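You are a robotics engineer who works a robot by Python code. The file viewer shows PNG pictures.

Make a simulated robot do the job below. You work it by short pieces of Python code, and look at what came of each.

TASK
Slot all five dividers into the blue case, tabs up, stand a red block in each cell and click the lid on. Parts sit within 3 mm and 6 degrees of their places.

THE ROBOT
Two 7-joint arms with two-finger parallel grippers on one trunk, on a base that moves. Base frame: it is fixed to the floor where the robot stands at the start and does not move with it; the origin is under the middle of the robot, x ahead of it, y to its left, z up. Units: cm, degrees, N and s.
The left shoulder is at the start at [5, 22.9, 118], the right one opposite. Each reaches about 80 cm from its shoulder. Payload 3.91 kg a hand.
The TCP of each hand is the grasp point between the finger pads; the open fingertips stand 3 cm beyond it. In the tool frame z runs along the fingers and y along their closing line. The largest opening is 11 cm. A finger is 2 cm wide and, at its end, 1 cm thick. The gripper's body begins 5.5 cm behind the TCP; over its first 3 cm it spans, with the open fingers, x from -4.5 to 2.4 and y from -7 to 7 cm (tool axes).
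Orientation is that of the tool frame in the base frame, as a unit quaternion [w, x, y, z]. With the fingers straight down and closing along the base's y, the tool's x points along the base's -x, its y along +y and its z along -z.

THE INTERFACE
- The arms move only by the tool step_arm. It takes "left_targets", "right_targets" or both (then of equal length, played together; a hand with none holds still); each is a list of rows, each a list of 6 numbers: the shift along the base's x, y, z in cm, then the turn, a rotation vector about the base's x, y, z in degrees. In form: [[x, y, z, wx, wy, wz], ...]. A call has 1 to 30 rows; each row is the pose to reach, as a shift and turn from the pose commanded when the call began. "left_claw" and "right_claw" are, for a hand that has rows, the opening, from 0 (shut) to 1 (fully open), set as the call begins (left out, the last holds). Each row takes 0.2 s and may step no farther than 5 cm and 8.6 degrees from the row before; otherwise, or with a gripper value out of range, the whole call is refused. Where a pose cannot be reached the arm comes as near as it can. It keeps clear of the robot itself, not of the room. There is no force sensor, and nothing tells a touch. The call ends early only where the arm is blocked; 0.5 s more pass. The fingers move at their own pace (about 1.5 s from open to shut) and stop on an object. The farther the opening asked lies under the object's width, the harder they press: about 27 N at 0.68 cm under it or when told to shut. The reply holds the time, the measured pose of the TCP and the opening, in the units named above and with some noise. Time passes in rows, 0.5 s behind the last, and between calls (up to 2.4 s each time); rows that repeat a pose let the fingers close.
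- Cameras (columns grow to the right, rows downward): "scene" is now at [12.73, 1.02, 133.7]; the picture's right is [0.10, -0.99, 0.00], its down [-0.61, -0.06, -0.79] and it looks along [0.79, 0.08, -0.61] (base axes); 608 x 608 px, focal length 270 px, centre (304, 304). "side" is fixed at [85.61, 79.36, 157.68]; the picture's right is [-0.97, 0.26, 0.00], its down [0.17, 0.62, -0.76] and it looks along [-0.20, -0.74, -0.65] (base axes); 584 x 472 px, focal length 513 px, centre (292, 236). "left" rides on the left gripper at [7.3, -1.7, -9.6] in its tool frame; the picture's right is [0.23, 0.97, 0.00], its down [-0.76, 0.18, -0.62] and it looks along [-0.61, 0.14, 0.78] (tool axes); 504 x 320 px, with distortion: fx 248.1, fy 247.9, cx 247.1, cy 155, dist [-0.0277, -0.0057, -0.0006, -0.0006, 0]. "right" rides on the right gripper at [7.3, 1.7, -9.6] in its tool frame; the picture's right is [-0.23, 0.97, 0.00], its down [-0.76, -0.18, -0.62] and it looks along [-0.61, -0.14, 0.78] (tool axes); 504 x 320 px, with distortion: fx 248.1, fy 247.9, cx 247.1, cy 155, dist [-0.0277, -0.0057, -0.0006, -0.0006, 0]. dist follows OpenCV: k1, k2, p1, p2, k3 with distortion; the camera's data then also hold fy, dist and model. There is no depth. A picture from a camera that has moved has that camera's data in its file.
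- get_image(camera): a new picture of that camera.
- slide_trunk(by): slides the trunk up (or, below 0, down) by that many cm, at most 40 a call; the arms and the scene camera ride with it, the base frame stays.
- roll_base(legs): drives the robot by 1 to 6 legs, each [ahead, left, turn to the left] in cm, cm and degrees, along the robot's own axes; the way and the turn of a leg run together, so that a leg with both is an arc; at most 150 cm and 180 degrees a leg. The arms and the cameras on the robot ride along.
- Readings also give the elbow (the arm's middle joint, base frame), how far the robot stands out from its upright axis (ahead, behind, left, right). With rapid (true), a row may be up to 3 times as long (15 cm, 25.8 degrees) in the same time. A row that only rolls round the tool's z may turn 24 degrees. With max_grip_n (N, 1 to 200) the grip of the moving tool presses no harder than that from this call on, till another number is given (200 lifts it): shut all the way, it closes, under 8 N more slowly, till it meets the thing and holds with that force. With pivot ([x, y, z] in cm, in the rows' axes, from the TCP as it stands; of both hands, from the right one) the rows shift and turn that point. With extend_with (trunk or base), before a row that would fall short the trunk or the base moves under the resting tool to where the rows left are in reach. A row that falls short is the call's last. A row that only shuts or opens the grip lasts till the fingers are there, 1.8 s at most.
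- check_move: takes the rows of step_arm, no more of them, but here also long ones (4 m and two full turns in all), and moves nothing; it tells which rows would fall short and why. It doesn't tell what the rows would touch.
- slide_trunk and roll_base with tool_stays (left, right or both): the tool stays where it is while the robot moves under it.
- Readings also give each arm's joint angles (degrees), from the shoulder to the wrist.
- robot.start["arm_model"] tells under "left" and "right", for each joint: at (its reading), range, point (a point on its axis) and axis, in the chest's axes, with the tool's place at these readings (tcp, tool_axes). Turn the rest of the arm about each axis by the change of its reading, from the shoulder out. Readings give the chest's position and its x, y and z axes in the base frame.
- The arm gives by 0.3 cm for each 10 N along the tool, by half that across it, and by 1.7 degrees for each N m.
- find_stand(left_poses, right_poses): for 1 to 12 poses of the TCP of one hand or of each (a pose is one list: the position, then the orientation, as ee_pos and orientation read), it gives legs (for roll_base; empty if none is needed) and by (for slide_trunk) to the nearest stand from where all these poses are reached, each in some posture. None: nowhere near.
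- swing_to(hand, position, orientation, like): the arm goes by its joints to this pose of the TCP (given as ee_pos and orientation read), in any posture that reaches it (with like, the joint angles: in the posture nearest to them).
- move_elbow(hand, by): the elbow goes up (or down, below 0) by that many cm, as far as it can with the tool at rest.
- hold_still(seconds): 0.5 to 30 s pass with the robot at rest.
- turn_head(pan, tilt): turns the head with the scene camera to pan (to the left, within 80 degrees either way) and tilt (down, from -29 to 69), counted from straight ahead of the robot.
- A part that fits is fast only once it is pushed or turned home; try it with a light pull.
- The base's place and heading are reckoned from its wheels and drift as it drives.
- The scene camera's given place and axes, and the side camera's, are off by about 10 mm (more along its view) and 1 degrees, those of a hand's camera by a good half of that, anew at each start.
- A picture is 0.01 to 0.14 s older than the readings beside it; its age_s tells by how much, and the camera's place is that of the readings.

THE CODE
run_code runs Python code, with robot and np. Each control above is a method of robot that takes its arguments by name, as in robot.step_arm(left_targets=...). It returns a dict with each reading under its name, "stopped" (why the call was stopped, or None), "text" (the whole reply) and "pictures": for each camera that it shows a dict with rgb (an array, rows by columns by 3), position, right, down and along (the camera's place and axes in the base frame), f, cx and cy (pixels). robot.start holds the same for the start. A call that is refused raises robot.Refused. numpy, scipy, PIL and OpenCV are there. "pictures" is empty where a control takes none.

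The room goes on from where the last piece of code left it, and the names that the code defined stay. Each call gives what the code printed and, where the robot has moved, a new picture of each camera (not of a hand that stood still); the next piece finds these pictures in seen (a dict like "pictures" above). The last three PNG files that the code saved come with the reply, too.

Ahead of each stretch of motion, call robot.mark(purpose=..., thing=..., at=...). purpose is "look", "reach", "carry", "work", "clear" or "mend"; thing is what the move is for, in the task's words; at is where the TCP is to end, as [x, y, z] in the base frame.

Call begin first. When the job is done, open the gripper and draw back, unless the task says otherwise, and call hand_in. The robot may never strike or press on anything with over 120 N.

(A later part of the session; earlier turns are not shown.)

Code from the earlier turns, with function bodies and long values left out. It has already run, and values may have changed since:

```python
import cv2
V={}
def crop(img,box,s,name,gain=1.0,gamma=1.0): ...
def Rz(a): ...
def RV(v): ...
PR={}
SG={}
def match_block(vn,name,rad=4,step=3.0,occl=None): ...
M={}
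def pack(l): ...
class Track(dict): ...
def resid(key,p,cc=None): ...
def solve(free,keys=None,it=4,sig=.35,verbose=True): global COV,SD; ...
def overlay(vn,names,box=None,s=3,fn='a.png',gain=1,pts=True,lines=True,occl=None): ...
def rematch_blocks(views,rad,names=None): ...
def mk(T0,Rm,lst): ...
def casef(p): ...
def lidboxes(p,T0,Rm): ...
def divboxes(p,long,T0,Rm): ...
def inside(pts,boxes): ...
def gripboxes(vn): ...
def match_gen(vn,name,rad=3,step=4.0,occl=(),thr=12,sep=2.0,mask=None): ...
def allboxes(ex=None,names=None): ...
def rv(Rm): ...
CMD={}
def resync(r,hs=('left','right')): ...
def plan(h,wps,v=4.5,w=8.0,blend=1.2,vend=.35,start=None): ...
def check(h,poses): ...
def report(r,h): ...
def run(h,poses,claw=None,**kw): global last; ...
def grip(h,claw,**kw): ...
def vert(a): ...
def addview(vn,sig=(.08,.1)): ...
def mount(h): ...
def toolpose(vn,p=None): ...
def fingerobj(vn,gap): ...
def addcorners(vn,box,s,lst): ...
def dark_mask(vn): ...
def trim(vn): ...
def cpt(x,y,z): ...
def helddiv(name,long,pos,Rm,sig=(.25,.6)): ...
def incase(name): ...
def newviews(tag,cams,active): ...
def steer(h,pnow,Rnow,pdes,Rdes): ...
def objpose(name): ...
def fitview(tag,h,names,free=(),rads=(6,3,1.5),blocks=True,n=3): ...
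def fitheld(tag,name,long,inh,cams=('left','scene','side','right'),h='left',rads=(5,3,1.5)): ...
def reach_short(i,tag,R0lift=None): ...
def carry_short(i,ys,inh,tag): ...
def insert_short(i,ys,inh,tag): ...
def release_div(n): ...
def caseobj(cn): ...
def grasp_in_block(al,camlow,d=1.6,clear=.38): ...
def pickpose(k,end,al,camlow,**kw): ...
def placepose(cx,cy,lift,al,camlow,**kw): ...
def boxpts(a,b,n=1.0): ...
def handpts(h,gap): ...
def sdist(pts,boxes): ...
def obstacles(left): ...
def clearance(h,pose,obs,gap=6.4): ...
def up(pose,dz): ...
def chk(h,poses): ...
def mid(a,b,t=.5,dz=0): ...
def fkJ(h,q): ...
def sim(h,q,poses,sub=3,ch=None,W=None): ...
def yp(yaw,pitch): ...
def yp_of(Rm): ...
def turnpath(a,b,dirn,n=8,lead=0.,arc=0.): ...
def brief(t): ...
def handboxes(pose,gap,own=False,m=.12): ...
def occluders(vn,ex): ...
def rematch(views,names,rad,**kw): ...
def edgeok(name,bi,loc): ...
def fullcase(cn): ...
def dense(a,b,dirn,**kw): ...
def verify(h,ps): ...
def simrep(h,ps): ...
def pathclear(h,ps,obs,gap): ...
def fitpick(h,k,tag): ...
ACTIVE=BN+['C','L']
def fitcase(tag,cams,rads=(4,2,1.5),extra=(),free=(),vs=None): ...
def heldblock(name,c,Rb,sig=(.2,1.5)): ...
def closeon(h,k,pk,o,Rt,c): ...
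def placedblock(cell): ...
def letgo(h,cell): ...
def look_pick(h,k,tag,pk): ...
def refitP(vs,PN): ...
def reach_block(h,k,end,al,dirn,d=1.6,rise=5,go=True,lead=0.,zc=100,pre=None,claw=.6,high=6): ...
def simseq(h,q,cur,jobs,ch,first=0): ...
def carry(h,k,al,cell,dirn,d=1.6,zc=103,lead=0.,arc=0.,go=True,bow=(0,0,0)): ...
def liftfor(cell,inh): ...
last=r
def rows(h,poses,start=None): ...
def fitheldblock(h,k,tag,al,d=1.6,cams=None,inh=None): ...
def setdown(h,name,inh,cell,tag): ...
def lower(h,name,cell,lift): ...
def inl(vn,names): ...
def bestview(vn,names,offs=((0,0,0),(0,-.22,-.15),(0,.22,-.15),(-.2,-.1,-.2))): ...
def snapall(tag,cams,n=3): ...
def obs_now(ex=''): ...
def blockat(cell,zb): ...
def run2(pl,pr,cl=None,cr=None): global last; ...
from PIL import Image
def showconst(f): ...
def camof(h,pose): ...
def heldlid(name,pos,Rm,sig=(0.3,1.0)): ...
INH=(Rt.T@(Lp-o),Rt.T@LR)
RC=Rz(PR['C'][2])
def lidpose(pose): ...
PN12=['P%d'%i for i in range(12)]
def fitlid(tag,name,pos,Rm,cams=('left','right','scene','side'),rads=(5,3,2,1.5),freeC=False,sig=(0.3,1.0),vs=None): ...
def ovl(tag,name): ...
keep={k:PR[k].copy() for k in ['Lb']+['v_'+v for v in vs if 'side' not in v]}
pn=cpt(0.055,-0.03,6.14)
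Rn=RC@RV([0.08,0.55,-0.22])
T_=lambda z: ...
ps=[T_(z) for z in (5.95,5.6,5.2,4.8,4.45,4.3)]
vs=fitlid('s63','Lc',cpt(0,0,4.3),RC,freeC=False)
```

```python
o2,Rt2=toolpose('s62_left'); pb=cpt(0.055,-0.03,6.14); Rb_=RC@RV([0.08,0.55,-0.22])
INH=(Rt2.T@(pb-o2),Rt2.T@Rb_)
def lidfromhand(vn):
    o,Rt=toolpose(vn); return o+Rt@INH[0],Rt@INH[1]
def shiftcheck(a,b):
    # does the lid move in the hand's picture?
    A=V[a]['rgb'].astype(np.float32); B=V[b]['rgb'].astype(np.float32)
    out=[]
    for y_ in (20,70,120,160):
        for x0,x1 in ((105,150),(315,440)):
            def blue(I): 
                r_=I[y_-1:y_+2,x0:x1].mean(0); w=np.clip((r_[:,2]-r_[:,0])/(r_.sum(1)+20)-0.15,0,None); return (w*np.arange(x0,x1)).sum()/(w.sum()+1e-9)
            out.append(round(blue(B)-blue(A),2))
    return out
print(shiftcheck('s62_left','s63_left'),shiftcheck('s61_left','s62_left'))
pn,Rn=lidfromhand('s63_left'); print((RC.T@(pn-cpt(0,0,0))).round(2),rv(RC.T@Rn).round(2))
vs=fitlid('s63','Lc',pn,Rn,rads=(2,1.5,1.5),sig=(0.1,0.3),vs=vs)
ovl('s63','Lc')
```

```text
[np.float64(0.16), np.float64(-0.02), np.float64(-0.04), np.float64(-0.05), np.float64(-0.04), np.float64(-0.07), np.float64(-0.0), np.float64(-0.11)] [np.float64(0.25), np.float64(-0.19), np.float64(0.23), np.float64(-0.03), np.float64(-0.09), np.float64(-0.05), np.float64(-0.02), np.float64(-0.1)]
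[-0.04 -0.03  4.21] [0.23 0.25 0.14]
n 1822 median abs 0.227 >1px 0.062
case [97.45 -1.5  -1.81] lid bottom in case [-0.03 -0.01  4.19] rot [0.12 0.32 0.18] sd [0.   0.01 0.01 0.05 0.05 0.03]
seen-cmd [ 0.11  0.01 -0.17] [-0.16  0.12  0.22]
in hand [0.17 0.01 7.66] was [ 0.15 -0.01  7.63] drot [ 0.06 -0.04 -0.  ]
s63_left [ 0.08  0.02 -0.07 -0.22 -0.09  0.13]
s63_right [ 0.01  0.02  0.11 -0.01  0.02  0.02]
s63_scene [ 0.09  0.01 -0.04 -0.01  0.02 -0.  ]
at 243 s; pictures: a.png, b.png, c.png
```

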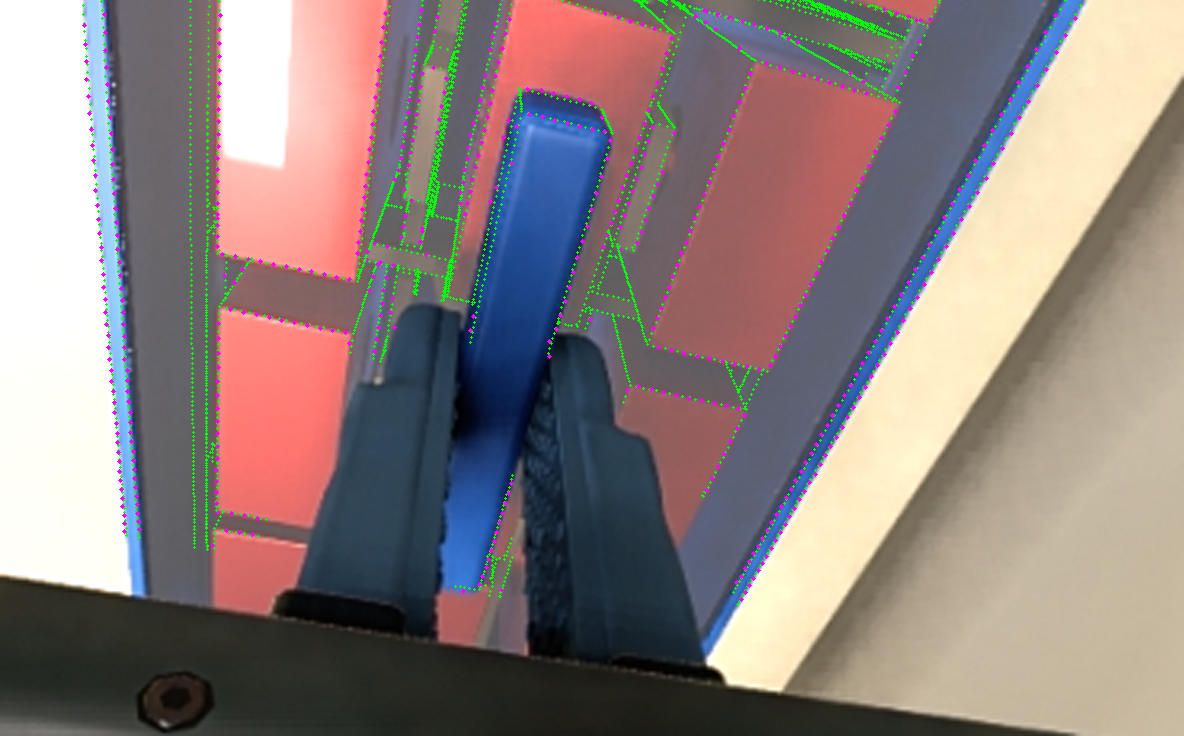

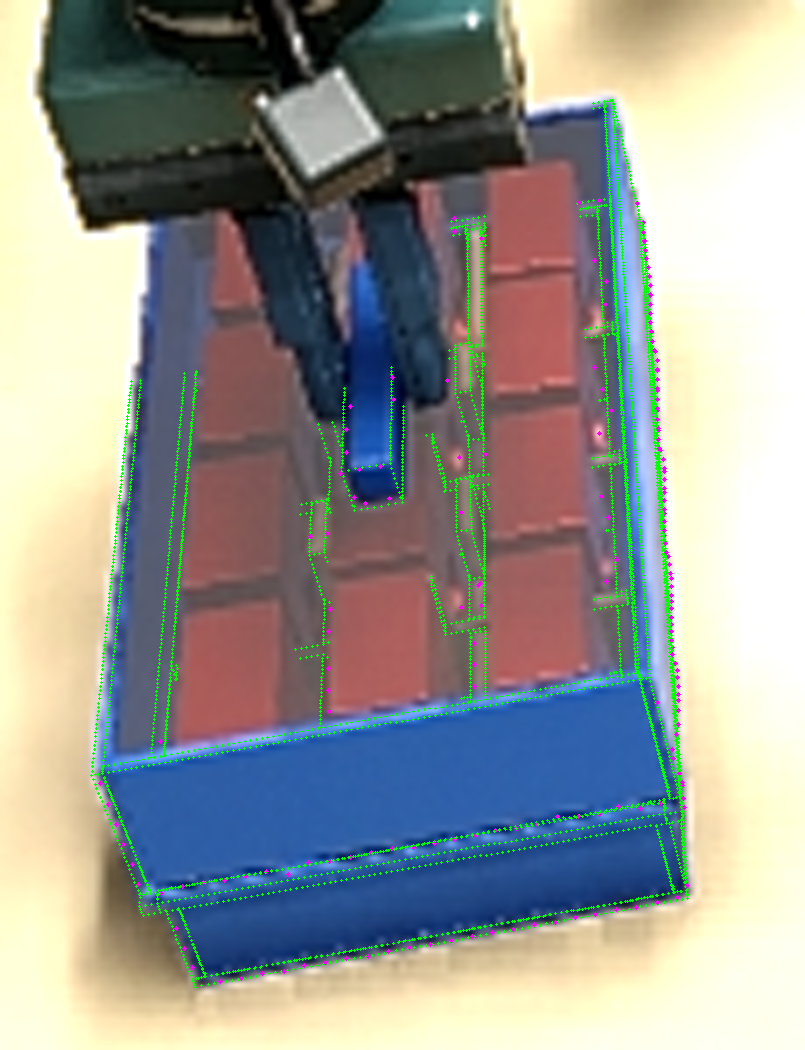

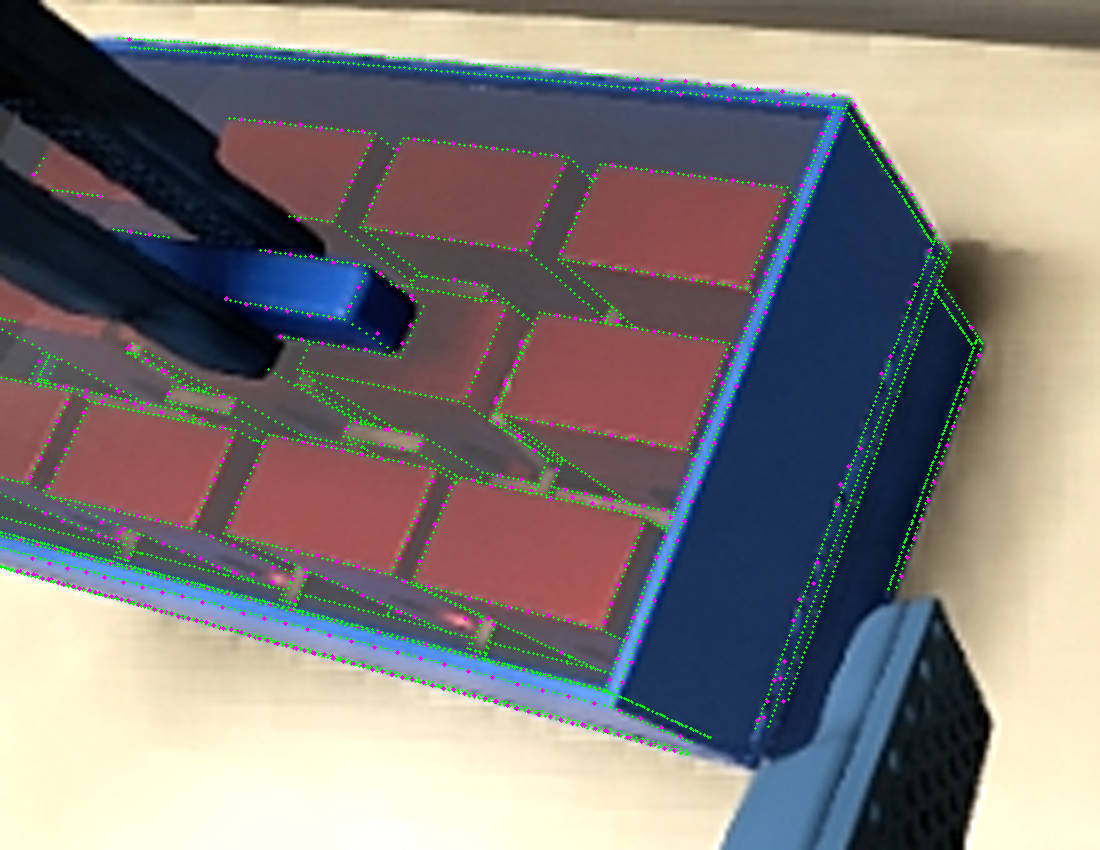

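```python
pn=cpt(-0.02,-0.01,4.19); Rn=RC@RV([0.1,0.2,0.12])
cbase=CMD['left']
T_=lambda z: steer('left',pn,Rn,cpt(0,0,z),RC)
ZC={z:T_(z) for z in (3.95,3.8,3.65,3.3,2.95,2.65,2.5)}
ps=[ZC[z] for z in (3.95,3.65,3.3,2.95,2.65,2.5)]
robot.mark(purpose='work',thing='lid',at=[float(x) for x in ZC[3.8][0]])
try:
    r=run('left',ps)
except RuntimeError as e_:
    print('ERR',e_)
print(last['text'])
vs=snapall('s64',['left','right','scene','side'])
print(shiftcheck('s63_left','s64_left'))
for v in vs: V[v]['active']=list(V[v]['active'])+['Ld']
vs=fitlid('s64','Ld',cpt(0,0,3.8),RC,rads=(2.5,2,1.5,1.5),sig=(0.15,0.4),vs=vs)
ovl('s64','Ld')
```

```text
left t 244.6 stop None cmd [97.3  -1.64 94.08] err [0.08 0.   1.53] rot [ 0.02 -0.15  0.22] gap 1.38 q [88.6, 13.7, -93.8, 56.4, 91.0, -85.5, -49.1] chest 117.38
time_s: 244.6
left_ee_pos: [97.38, -1.64, 95.61]
left_orientation: [0.003, 0.717, 0.697, 0.002]
left_finger_gap: 1.38
left_joint angles: [88.6, 13.7, -93.8, 56.4, 91.0, -85.5, -49.1]
left_elbow: [73.92, 17.09, 116.56]
right_ee_pos: [89.9, -27.68, 100.36]
right_orientation: [-0.089, 0.878, 0.176, 0.437]
right_finger_gap: 6.56
right_joint angles: [106.3, 54.7, -121.1, 122.2, -147.0, 40.8, 77.1]
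right_elbow: [62.58, -58.47, 121.81]
left joints allow a turn about the tool's z of: [120.0, -220.0]
trunk travel left (down, up): [-39.6, 10.7]
robot x, y, heading: [38.54, -11.3, 0.1]
stands out: [64.5, 29.5, 34.8, 54.1]
chest position: [38.37, -11.31, 117.38]
chest axes: [[1.0, 0.0054, 0.002], [-0.0054, 1.0, 0.0002], [-0.002, -0.0002, 1.0]]
head pan, tilt: [6.0, 37.6]
[np.float64(-0.7), np.float64(-1.08), np.float64(-1.21), np.float64(-1.02), np.float64(-0.76), np.float64(-0.97), np.float64(-0.79), np.float64(-0.91)]
n 1731 median abs 0.234 >1px 0.093
case [97.45 -1.5  -1.81] lid bottom in case [0.11 0.   3.87] rot [-0.5  -0.4  -0.18] sd [0.   0.01 0.01 0.06 0.06 0.04]
seen-cmd [0.12 0.04 1.38] [-0.26 -0.32  0.25]
in hand [0.15 0.06 7.84] was [ 0.15 -0.01  7.63] drot [-0.01 -0.47  0.27]
s64_left [ 0.09  0.03 -0.09 -0.24 -0.05  0.1 ]
s64_right [ 0.04 -0.08 -0.07  0.03  0.06  0.06]
s64_scene [ 0.09  0.02 -0.05 -0.02  0.01  0.01]
at 245 s; pictures: scene, side, a.png, b.png, c.png
```

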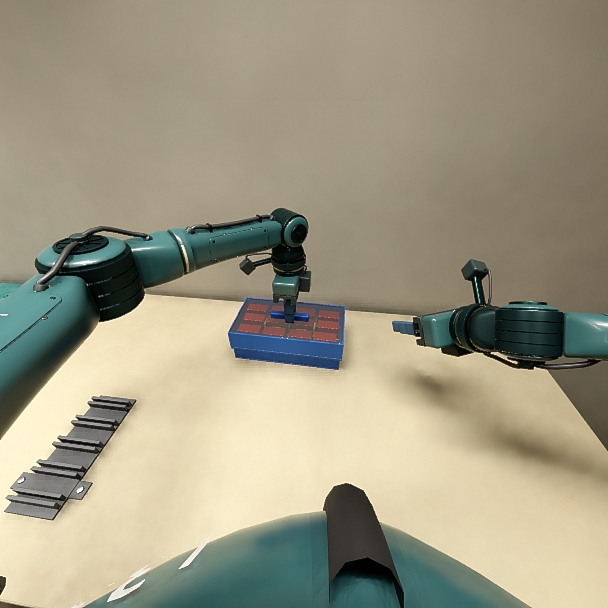

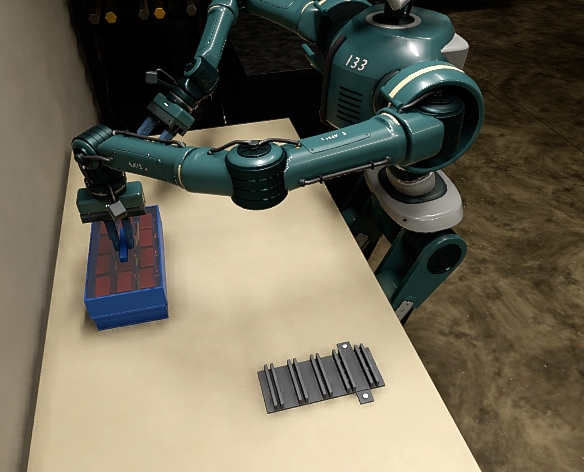

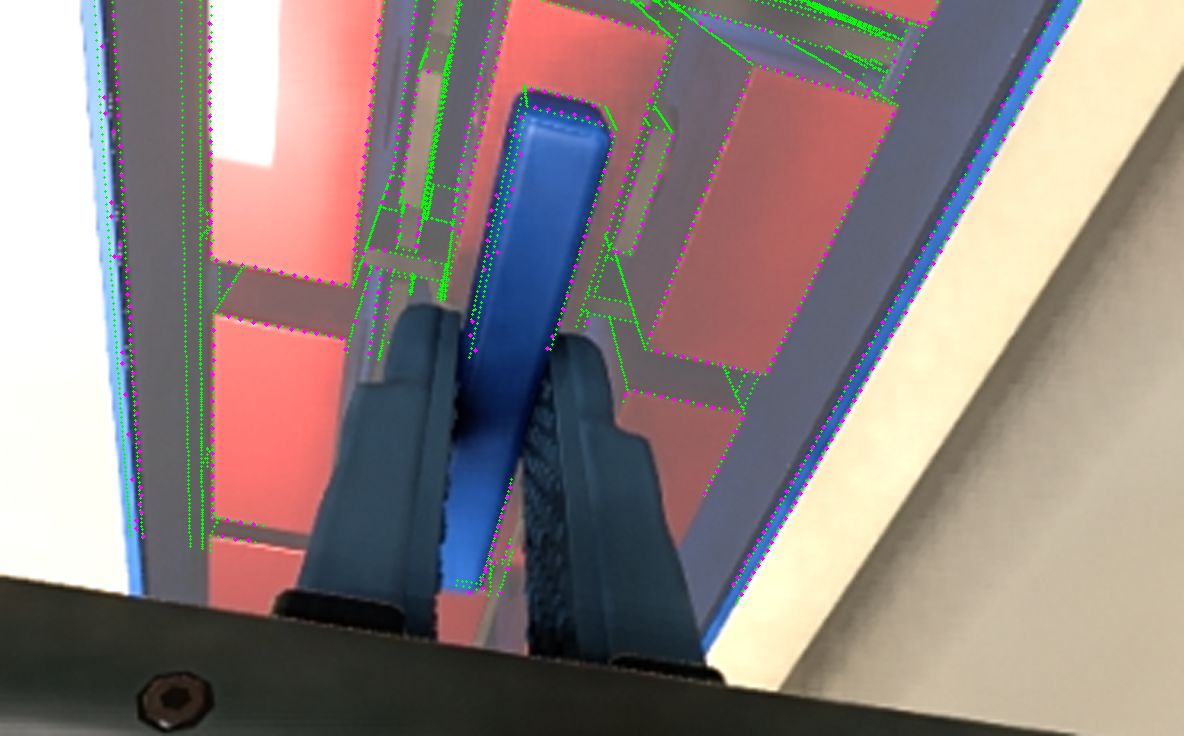

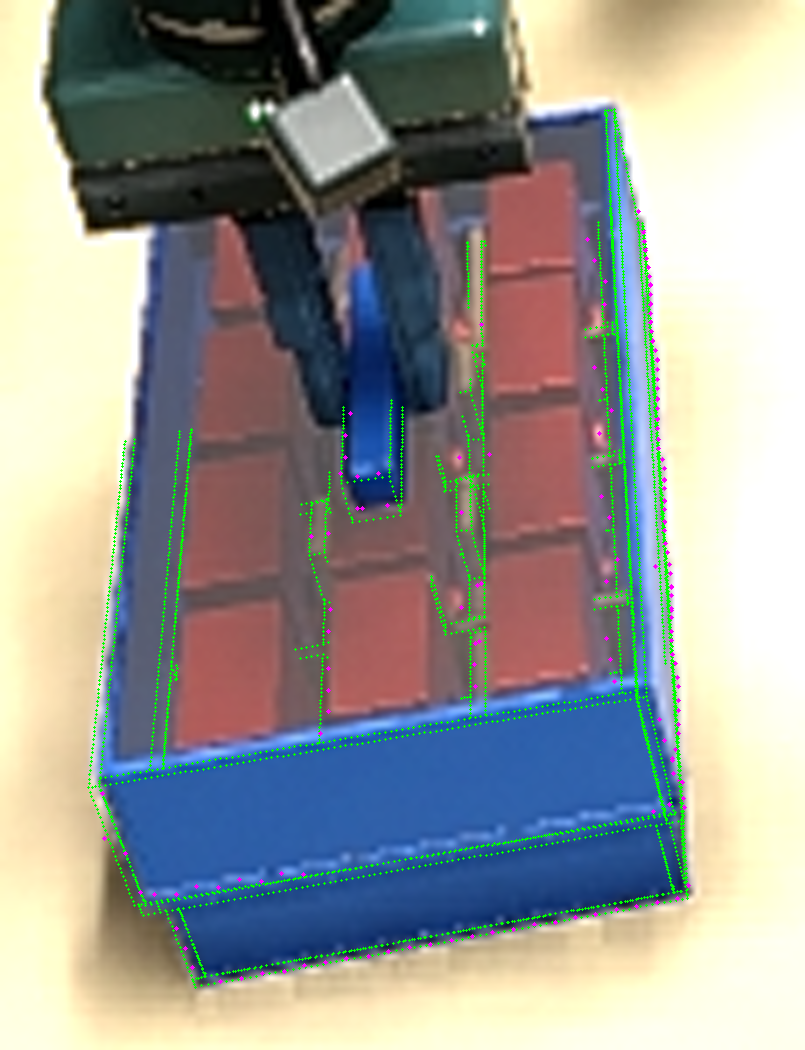

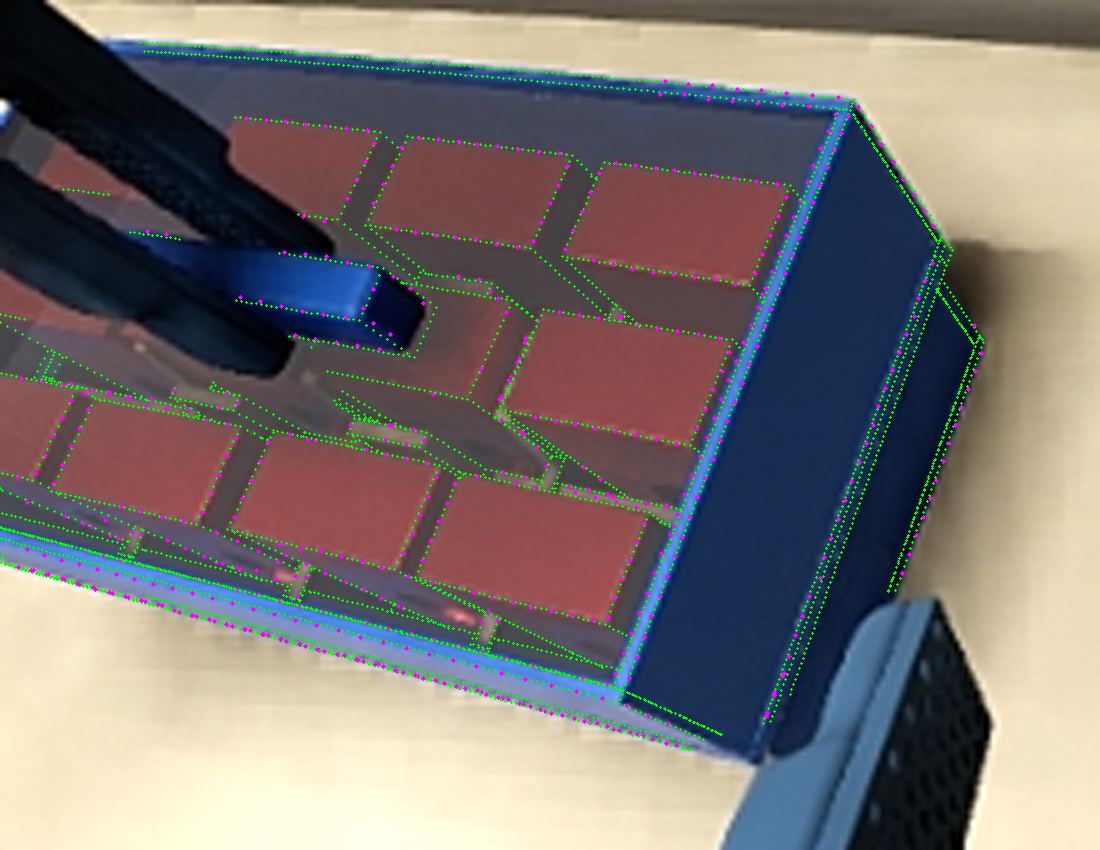

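```python
pn,Rn=lidfromhand('s64_left'); print((RC.T@(pn-cpt(0,0,0))).round(2),rv(RC.T@Rn).round(2))
vs=fitlid('s64','Ld',pn,Rn,rads=(2,1.5,1.5),sig=(0.1,0.3),vs=vs)
def side_by_side(names,box,s,fn,gain=1.5,gamma=1.0,vertical=False):
    ims=[]
    for n_ in names:
        I=V[n_]['rgb'][box[1]:box[3],box[0]:box[2]].astype(np.float32)
        I=np.clip(255*(np.clip(I*gain,0,255)/255)**gamma,0,255)
        ims.append(cv2.resize(I.astype(np.uint8),None,fx=s,fy=s,interpolation=cv2.INTER_CUBIC))
    Image.fromarray(np.concatenate(ims,0 if vertical else 1)).save(fn)
side_by_side(['s62_right','s63_right','s64_right'],(135,15,205,160),7,'a.png',gain=2.2)
side_by_side(['s62_scene','s63_scene','s64_scene'],(222,320,352,372),8,'b.png',gain=1.6,vertical=True)
side_by_side(['s62_side','s63_side','s64_side'],(76,282,176,334),8,'c.png',gain=1.6,vertical=True)
```

```text
[0.04 0.   4.08] [-0.03 -0.38  0.1 ]
n 1808 median abs 0.232 >1px 0.06
case [97.45 -1.5  -1.81] lid bottom in case [-0.01  0.01  4.04] rot [-0.01  0.25  0.1 ] sd [0.   0.01 0.01 0.05 0.05 0.03]
seen-cmd [0.12 0.03 1.37] [-0.2  -0.36  0.28]
in hand [ 0.15 -0.06  7.66] was [ 0.15 -0.01  7.63] drot [ 0.68 -0.04  0.03]
s64_left [ 0.07  0.02 -0.09 -0.18 -0.1   0.13]
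s64_right [ 0.03 -0.07 -0.04 -0.01  0.07  0.03]
s64_scene [ 0.11  0.02 -0.03 -0.01  0.02  0.01]
at 245 s; pictures: a.png, b.png, c.png
```

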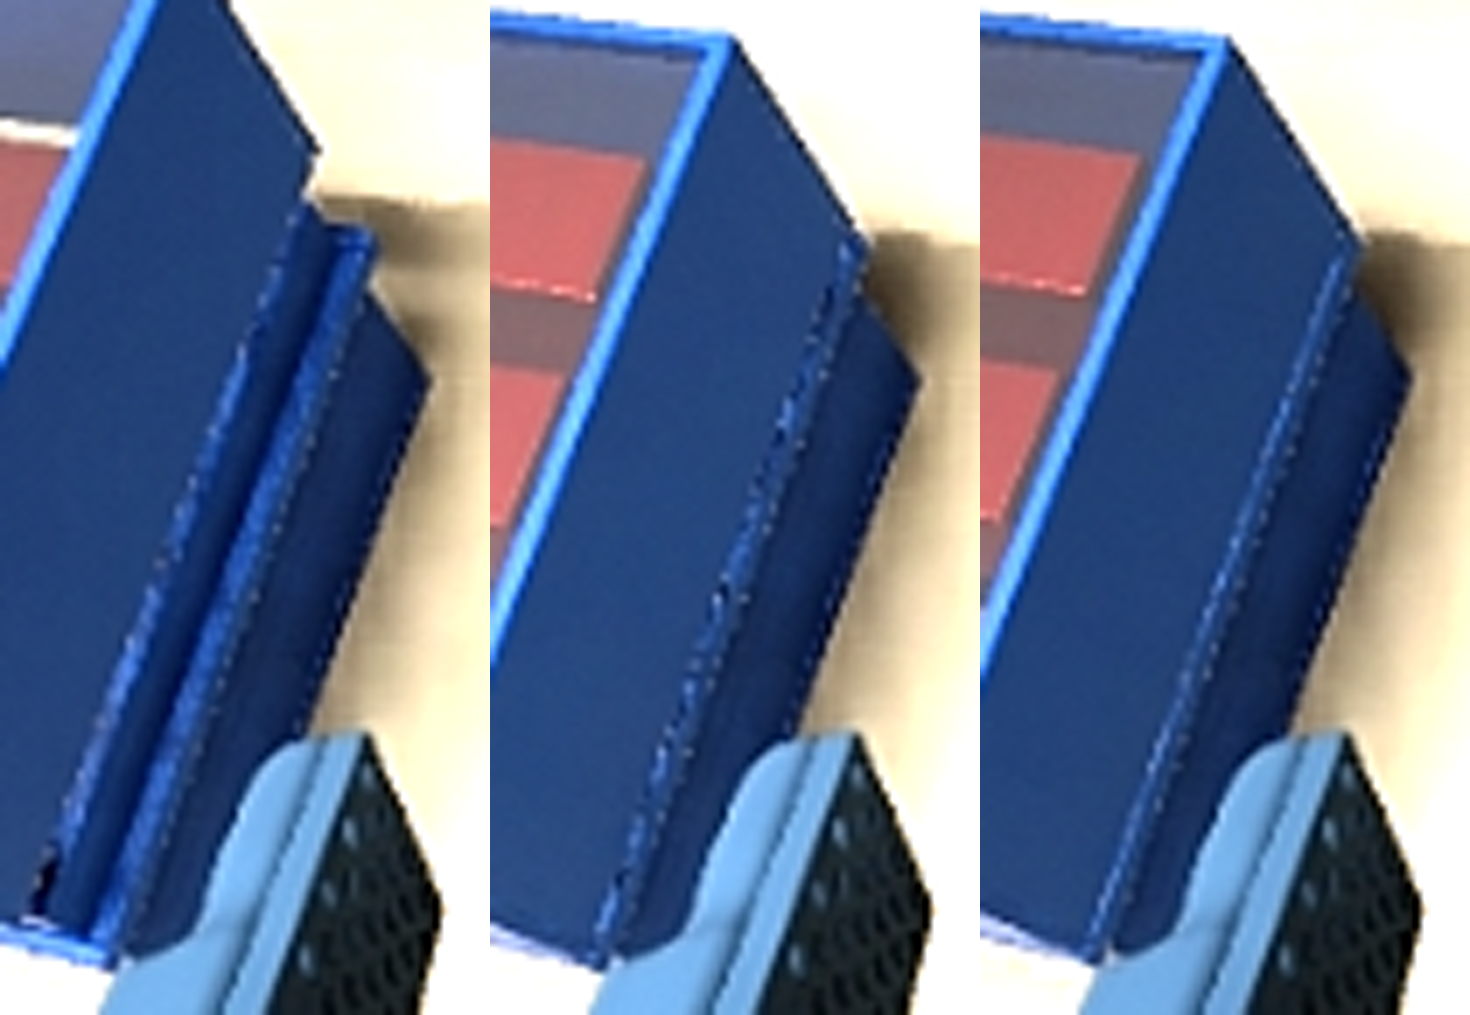

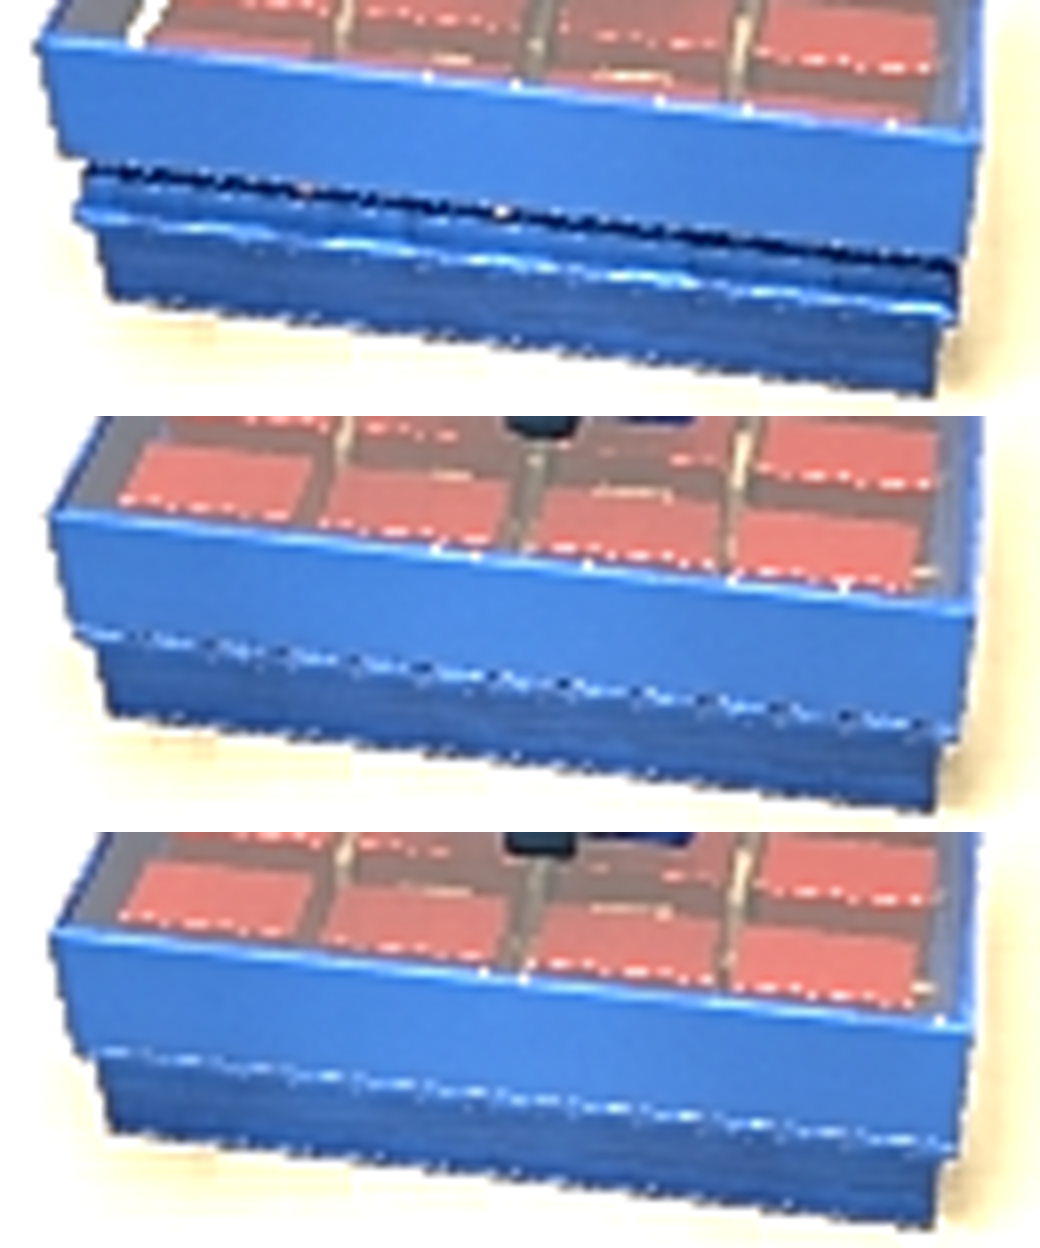

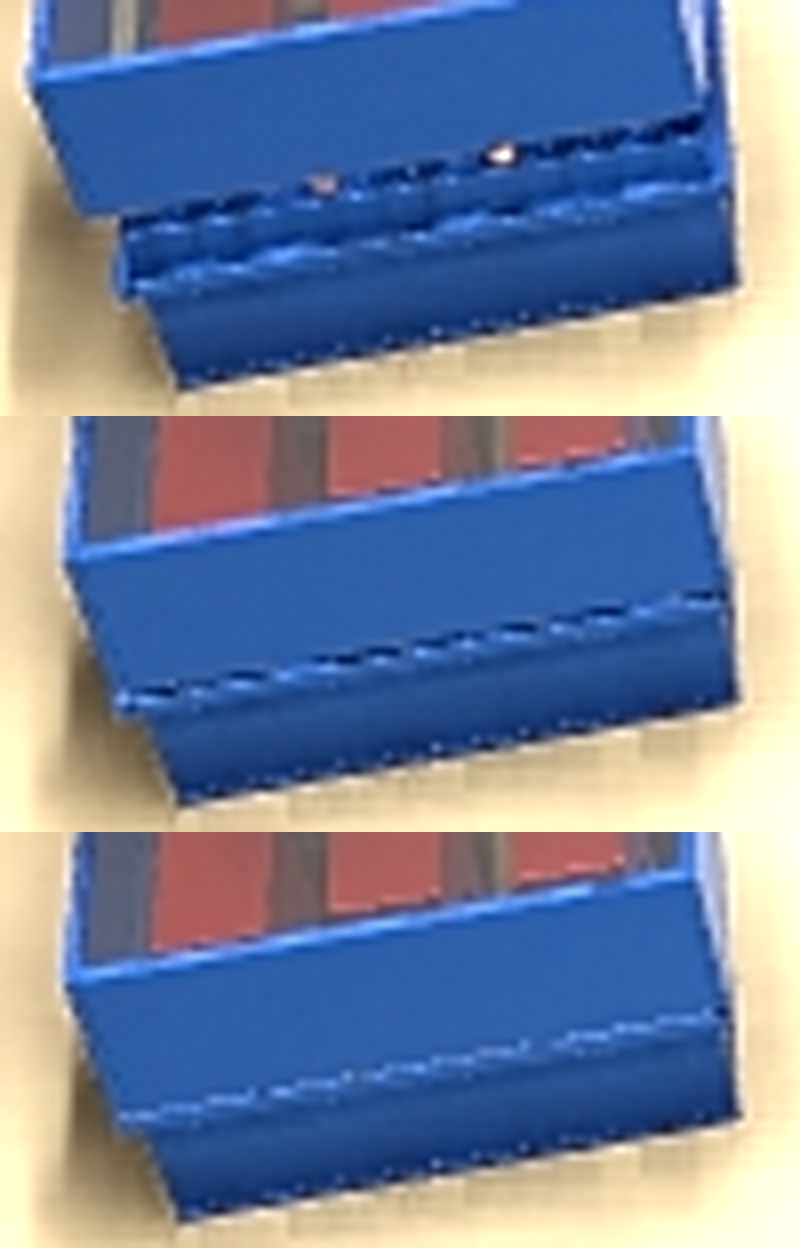

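```python
cN=(cbase[0]+(ZC[3.8][0]-cbase[0])*[1,1,0]+[0,0,4.04-4.19],ZC[3.8][1])   # command at which the lid just rests home
print(cN[0],CMD['left'][0])
ps=[up(cN,d_) for d_ in (-1.0,-0.4,0.05,0.3,0.42)]
robot.mark(purpose='work',thing='lid',at=[float(x) for x in ps[-1][0]])
r=run('left',ps)
vs=snapall('s65',['left','right','scene','side'])
print(shiftcheck('s63_left','s65_left'))
for v in vs: V[v]['active']=list(V[v]['active'])+['Le']
side_by_side(['s63_right','s64_right','s65_right'],(135,15,205,160),7,'a.png',gain=2.2)
side_by_side(['s63_scene','s64_scene','s65_scene'],(222,320,352,372),8,'b.png',gain=1.6,vertical=True)
side_by_side(['s63_side','s64_side','s65_side'],(76,282,176,334),8,'c.png',gain=1.6,vertical=True)
```

```text
[97.3  -1.64 95.63] [97.3  -1.64 94.08]
left t 246.8 stop None cmd [97.3  -1.64 96.05] err [ 0.08 -0.06  0.1 ] rot [ 0.26 -0.07  0.06] gap 1.38 q [90.5, 13.7, -95.8, 57.1, 93.2, -85.4, -48.7] chest 117.3
[np.float64(-0.68), np.float64(-0.49), np.float64(-0.63), np.float64(-0.59), np.float64(-0.2), np.float64(-0.49), np.float64(-0.57), np.float64(-0.51)]
at 247 s; pictures: scene, left, side, a.png, b.png, c.png
```

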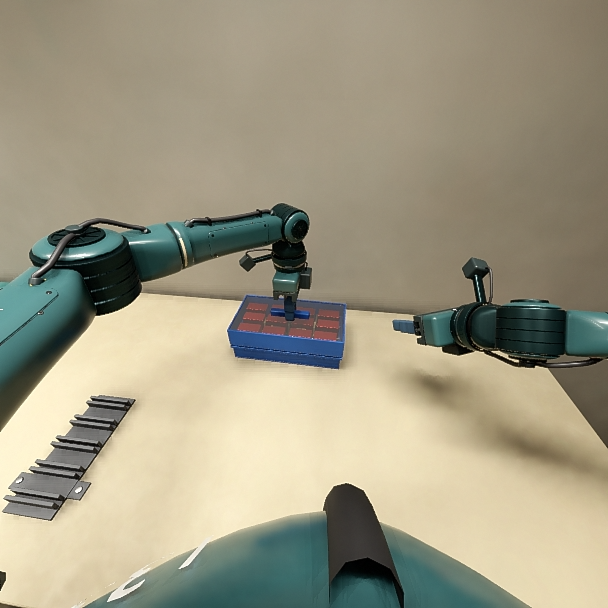

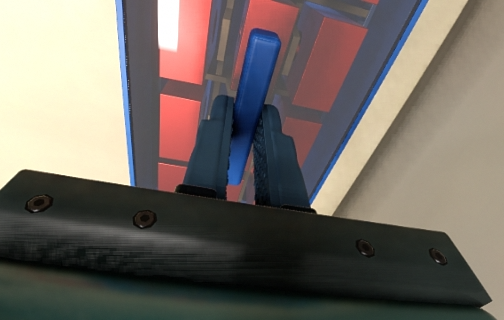

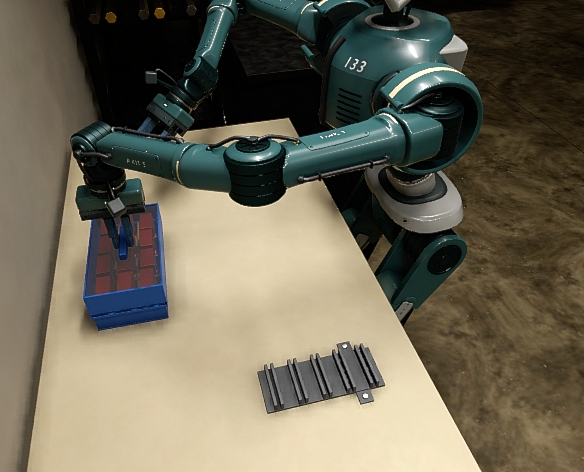

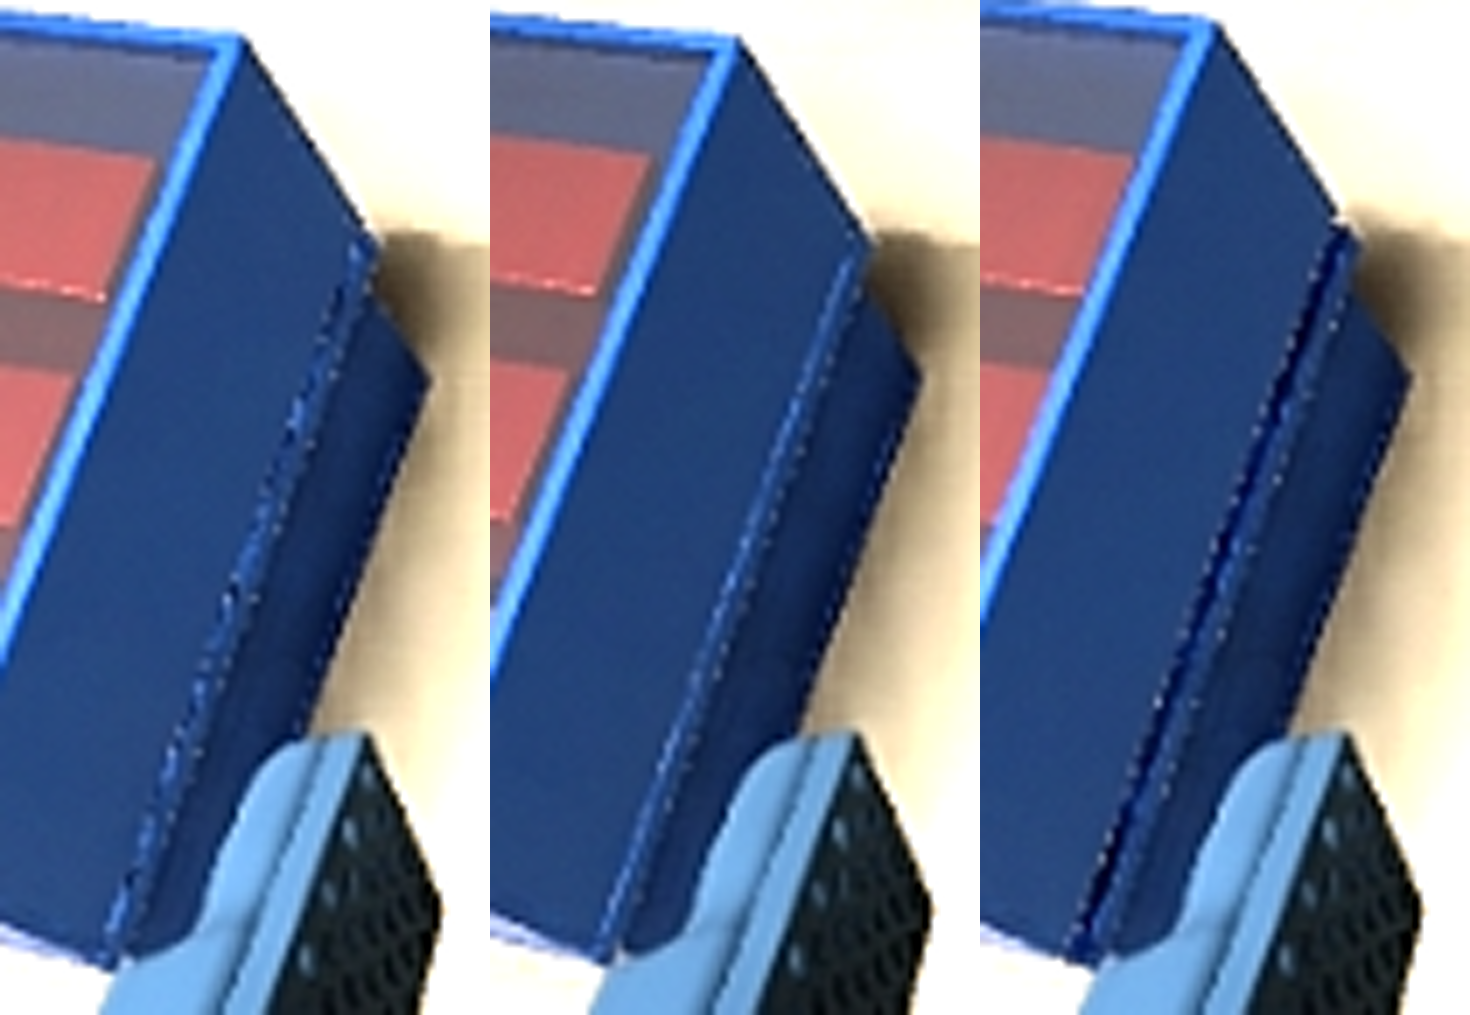

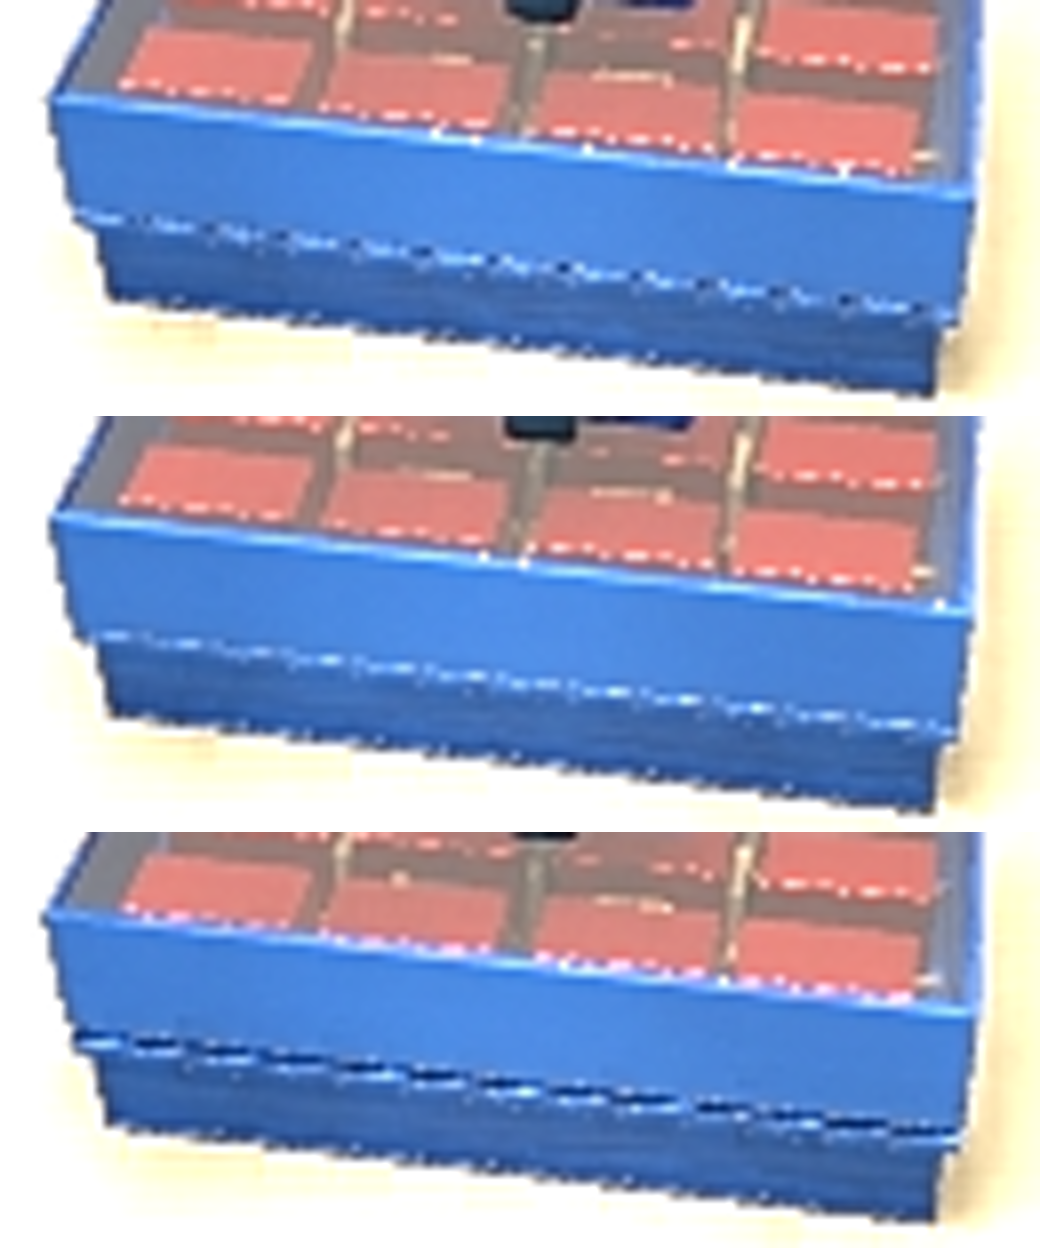

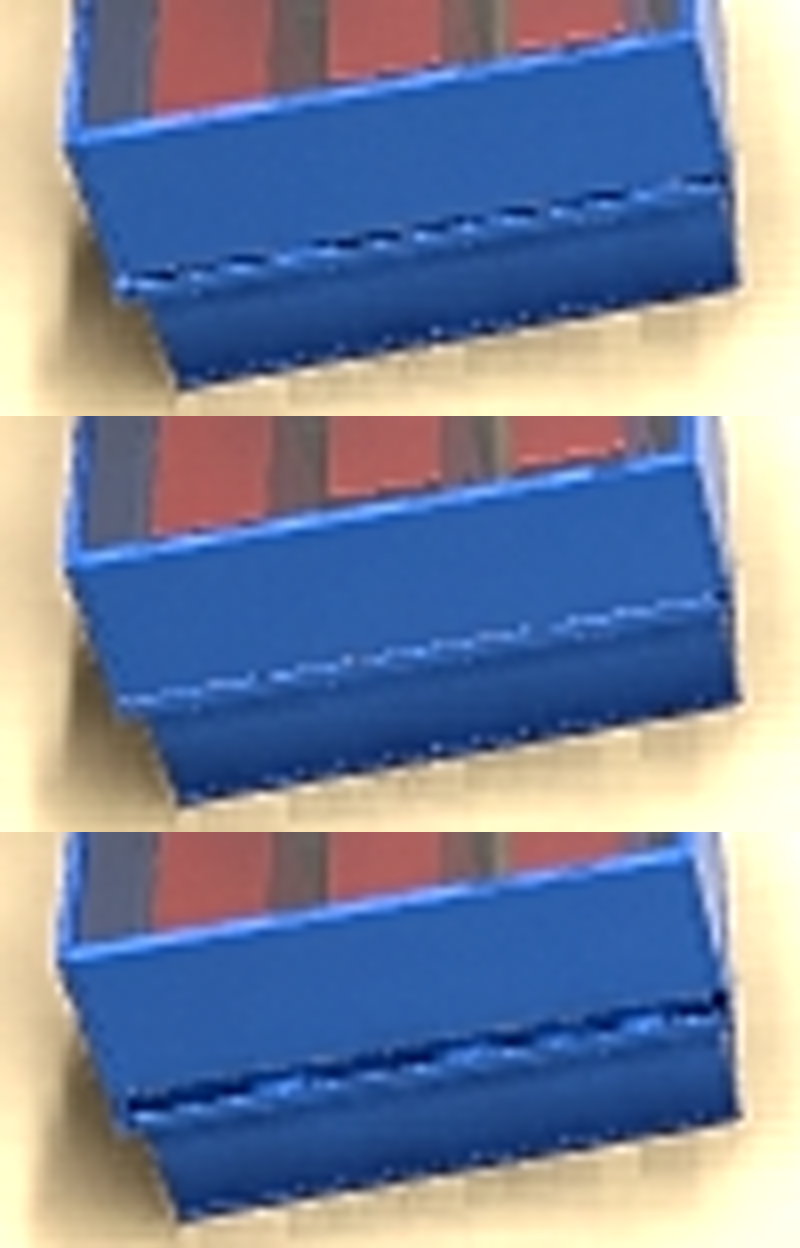

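```python
pn,Rn=lidfromhand('s65_left'); print((RC.T@(pn-cpt(0,0,0))).round(2),rv(RC.T@Rn).round(2))
vs=fitlid('s65','Le',pn,Rn@RV([0,0.4,0]),rads=(2,1.5,1.5),sig=(0.1,0.3),vs=vs)
def diffim(a,b,box,s):
    A=V[a]['rgb'].astype(np.float32); B=V[b]['rgb'].astype(np.float32)
    g_=np.median(A[box[1]:box[3],box[0]:box[2]]/(B[box[1]:box[3],box[0]:box[2]]+1e-3),axis=(0,1))
    D_=np.clip(128+3*(B*g_-A),0,255)[box[1]:box[3],box[0]:box[2]]
    return cv2.resize(D_.astype(np.uint8),None,fx=s,fy=s,interpolation=cv2.INTER_NEAREST)
Image.fromarray(np.concatenate([diffim(a_,b_,(76,195,176,336),5) for a_,b_ in (('s62_side','s63_side'),('s63_side','s64_side'),('s64_side','s65_side'))],1)).save('a.png')
Image.fromarray(np.concatenate([diffim(a_,b_,(76,195,176,336),5) for a_,b_ in (('s63_side','s65_side'),('s60_side','s65_side'))],1)).save('b.png')
print(last['left_ee_pos'],CMD['left'][0])
print({k:v for k,v in robot.start.items() if k not in('pictures','arm_model','text')})
```

```text
[-0.15  0.05  4.66] [ 0.46 -0.07 -0.12]
n 1812 median abs 0.234 >1px 0.074
case [97.45 -1.5  -1.81] lid bottom in case [-0.05 -0.07  4.57] rot [ 0.15  0.32 -0.07] sd [0.   0.01 0.01 0.05 0.05 0.03]
seen-cmd [ 0.07 -0.06 -0.07] [ 0.02 -0.15  0.13]
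in hand [ 0.14 -0.03  7.66] was [ 0.15 -0.01  7.63] drot [ 0.52 -0.09  0.04]
s65_left [ 0.08 -0.05 -0.1  -0.22 -0.13  0.09]
s65_right [-0.04 -0.13 -0.07  0.06  0.06 -0.05]
s65_scene [ 0.07  0.02 -0.05 -0.01  0.   -0.02]
[97.38, -1.7, 96.15] [97.3  -1.64 96.05]
{'stopped': None, 'time_s': 0.0, 'left_ee_pos': [32.19, 14.43, 116.8], 'left_orientation': [-0.001, 0.001, 1.0, 0.0], 'left_finger_gap': 10.98, 'left_joint angles': [119.4, 44.3, -85.4, 120.9, 121.4, -99.9, 80.2], 'left_elbow': [25.54, 43.39, 129.8], 'right_ee_pos': [39.76, -12.77, 118.91], 'right_orientation': [0.0, 0.001, 1.0, 0.001], 'right_finger_gap': 10.99, 'right_joint angles': [109.8, 35.2, -77.4, 102.8, -67.8, 108.9, -106.7], 'right_elbow': [29.69, -39.17, 127.59], 'trunk travel left (down, up)': [-40.0, 10.3], 'robot x, y, heading': [-0.1, 0.06, -0.0], 'stands out': [44.2, 29.5, 49.2, 45.6], 'chest position': [0.09, -0.08, 117.97], 'chest axes': [[1.0, 0.0, 0.0], [0.0, 1.0, 0.0], [0.0, 0.0, 1.0]], 'head pan, tilt': [6.0, 37.6]}
at 247 s; pictures: a.png, b.png
```

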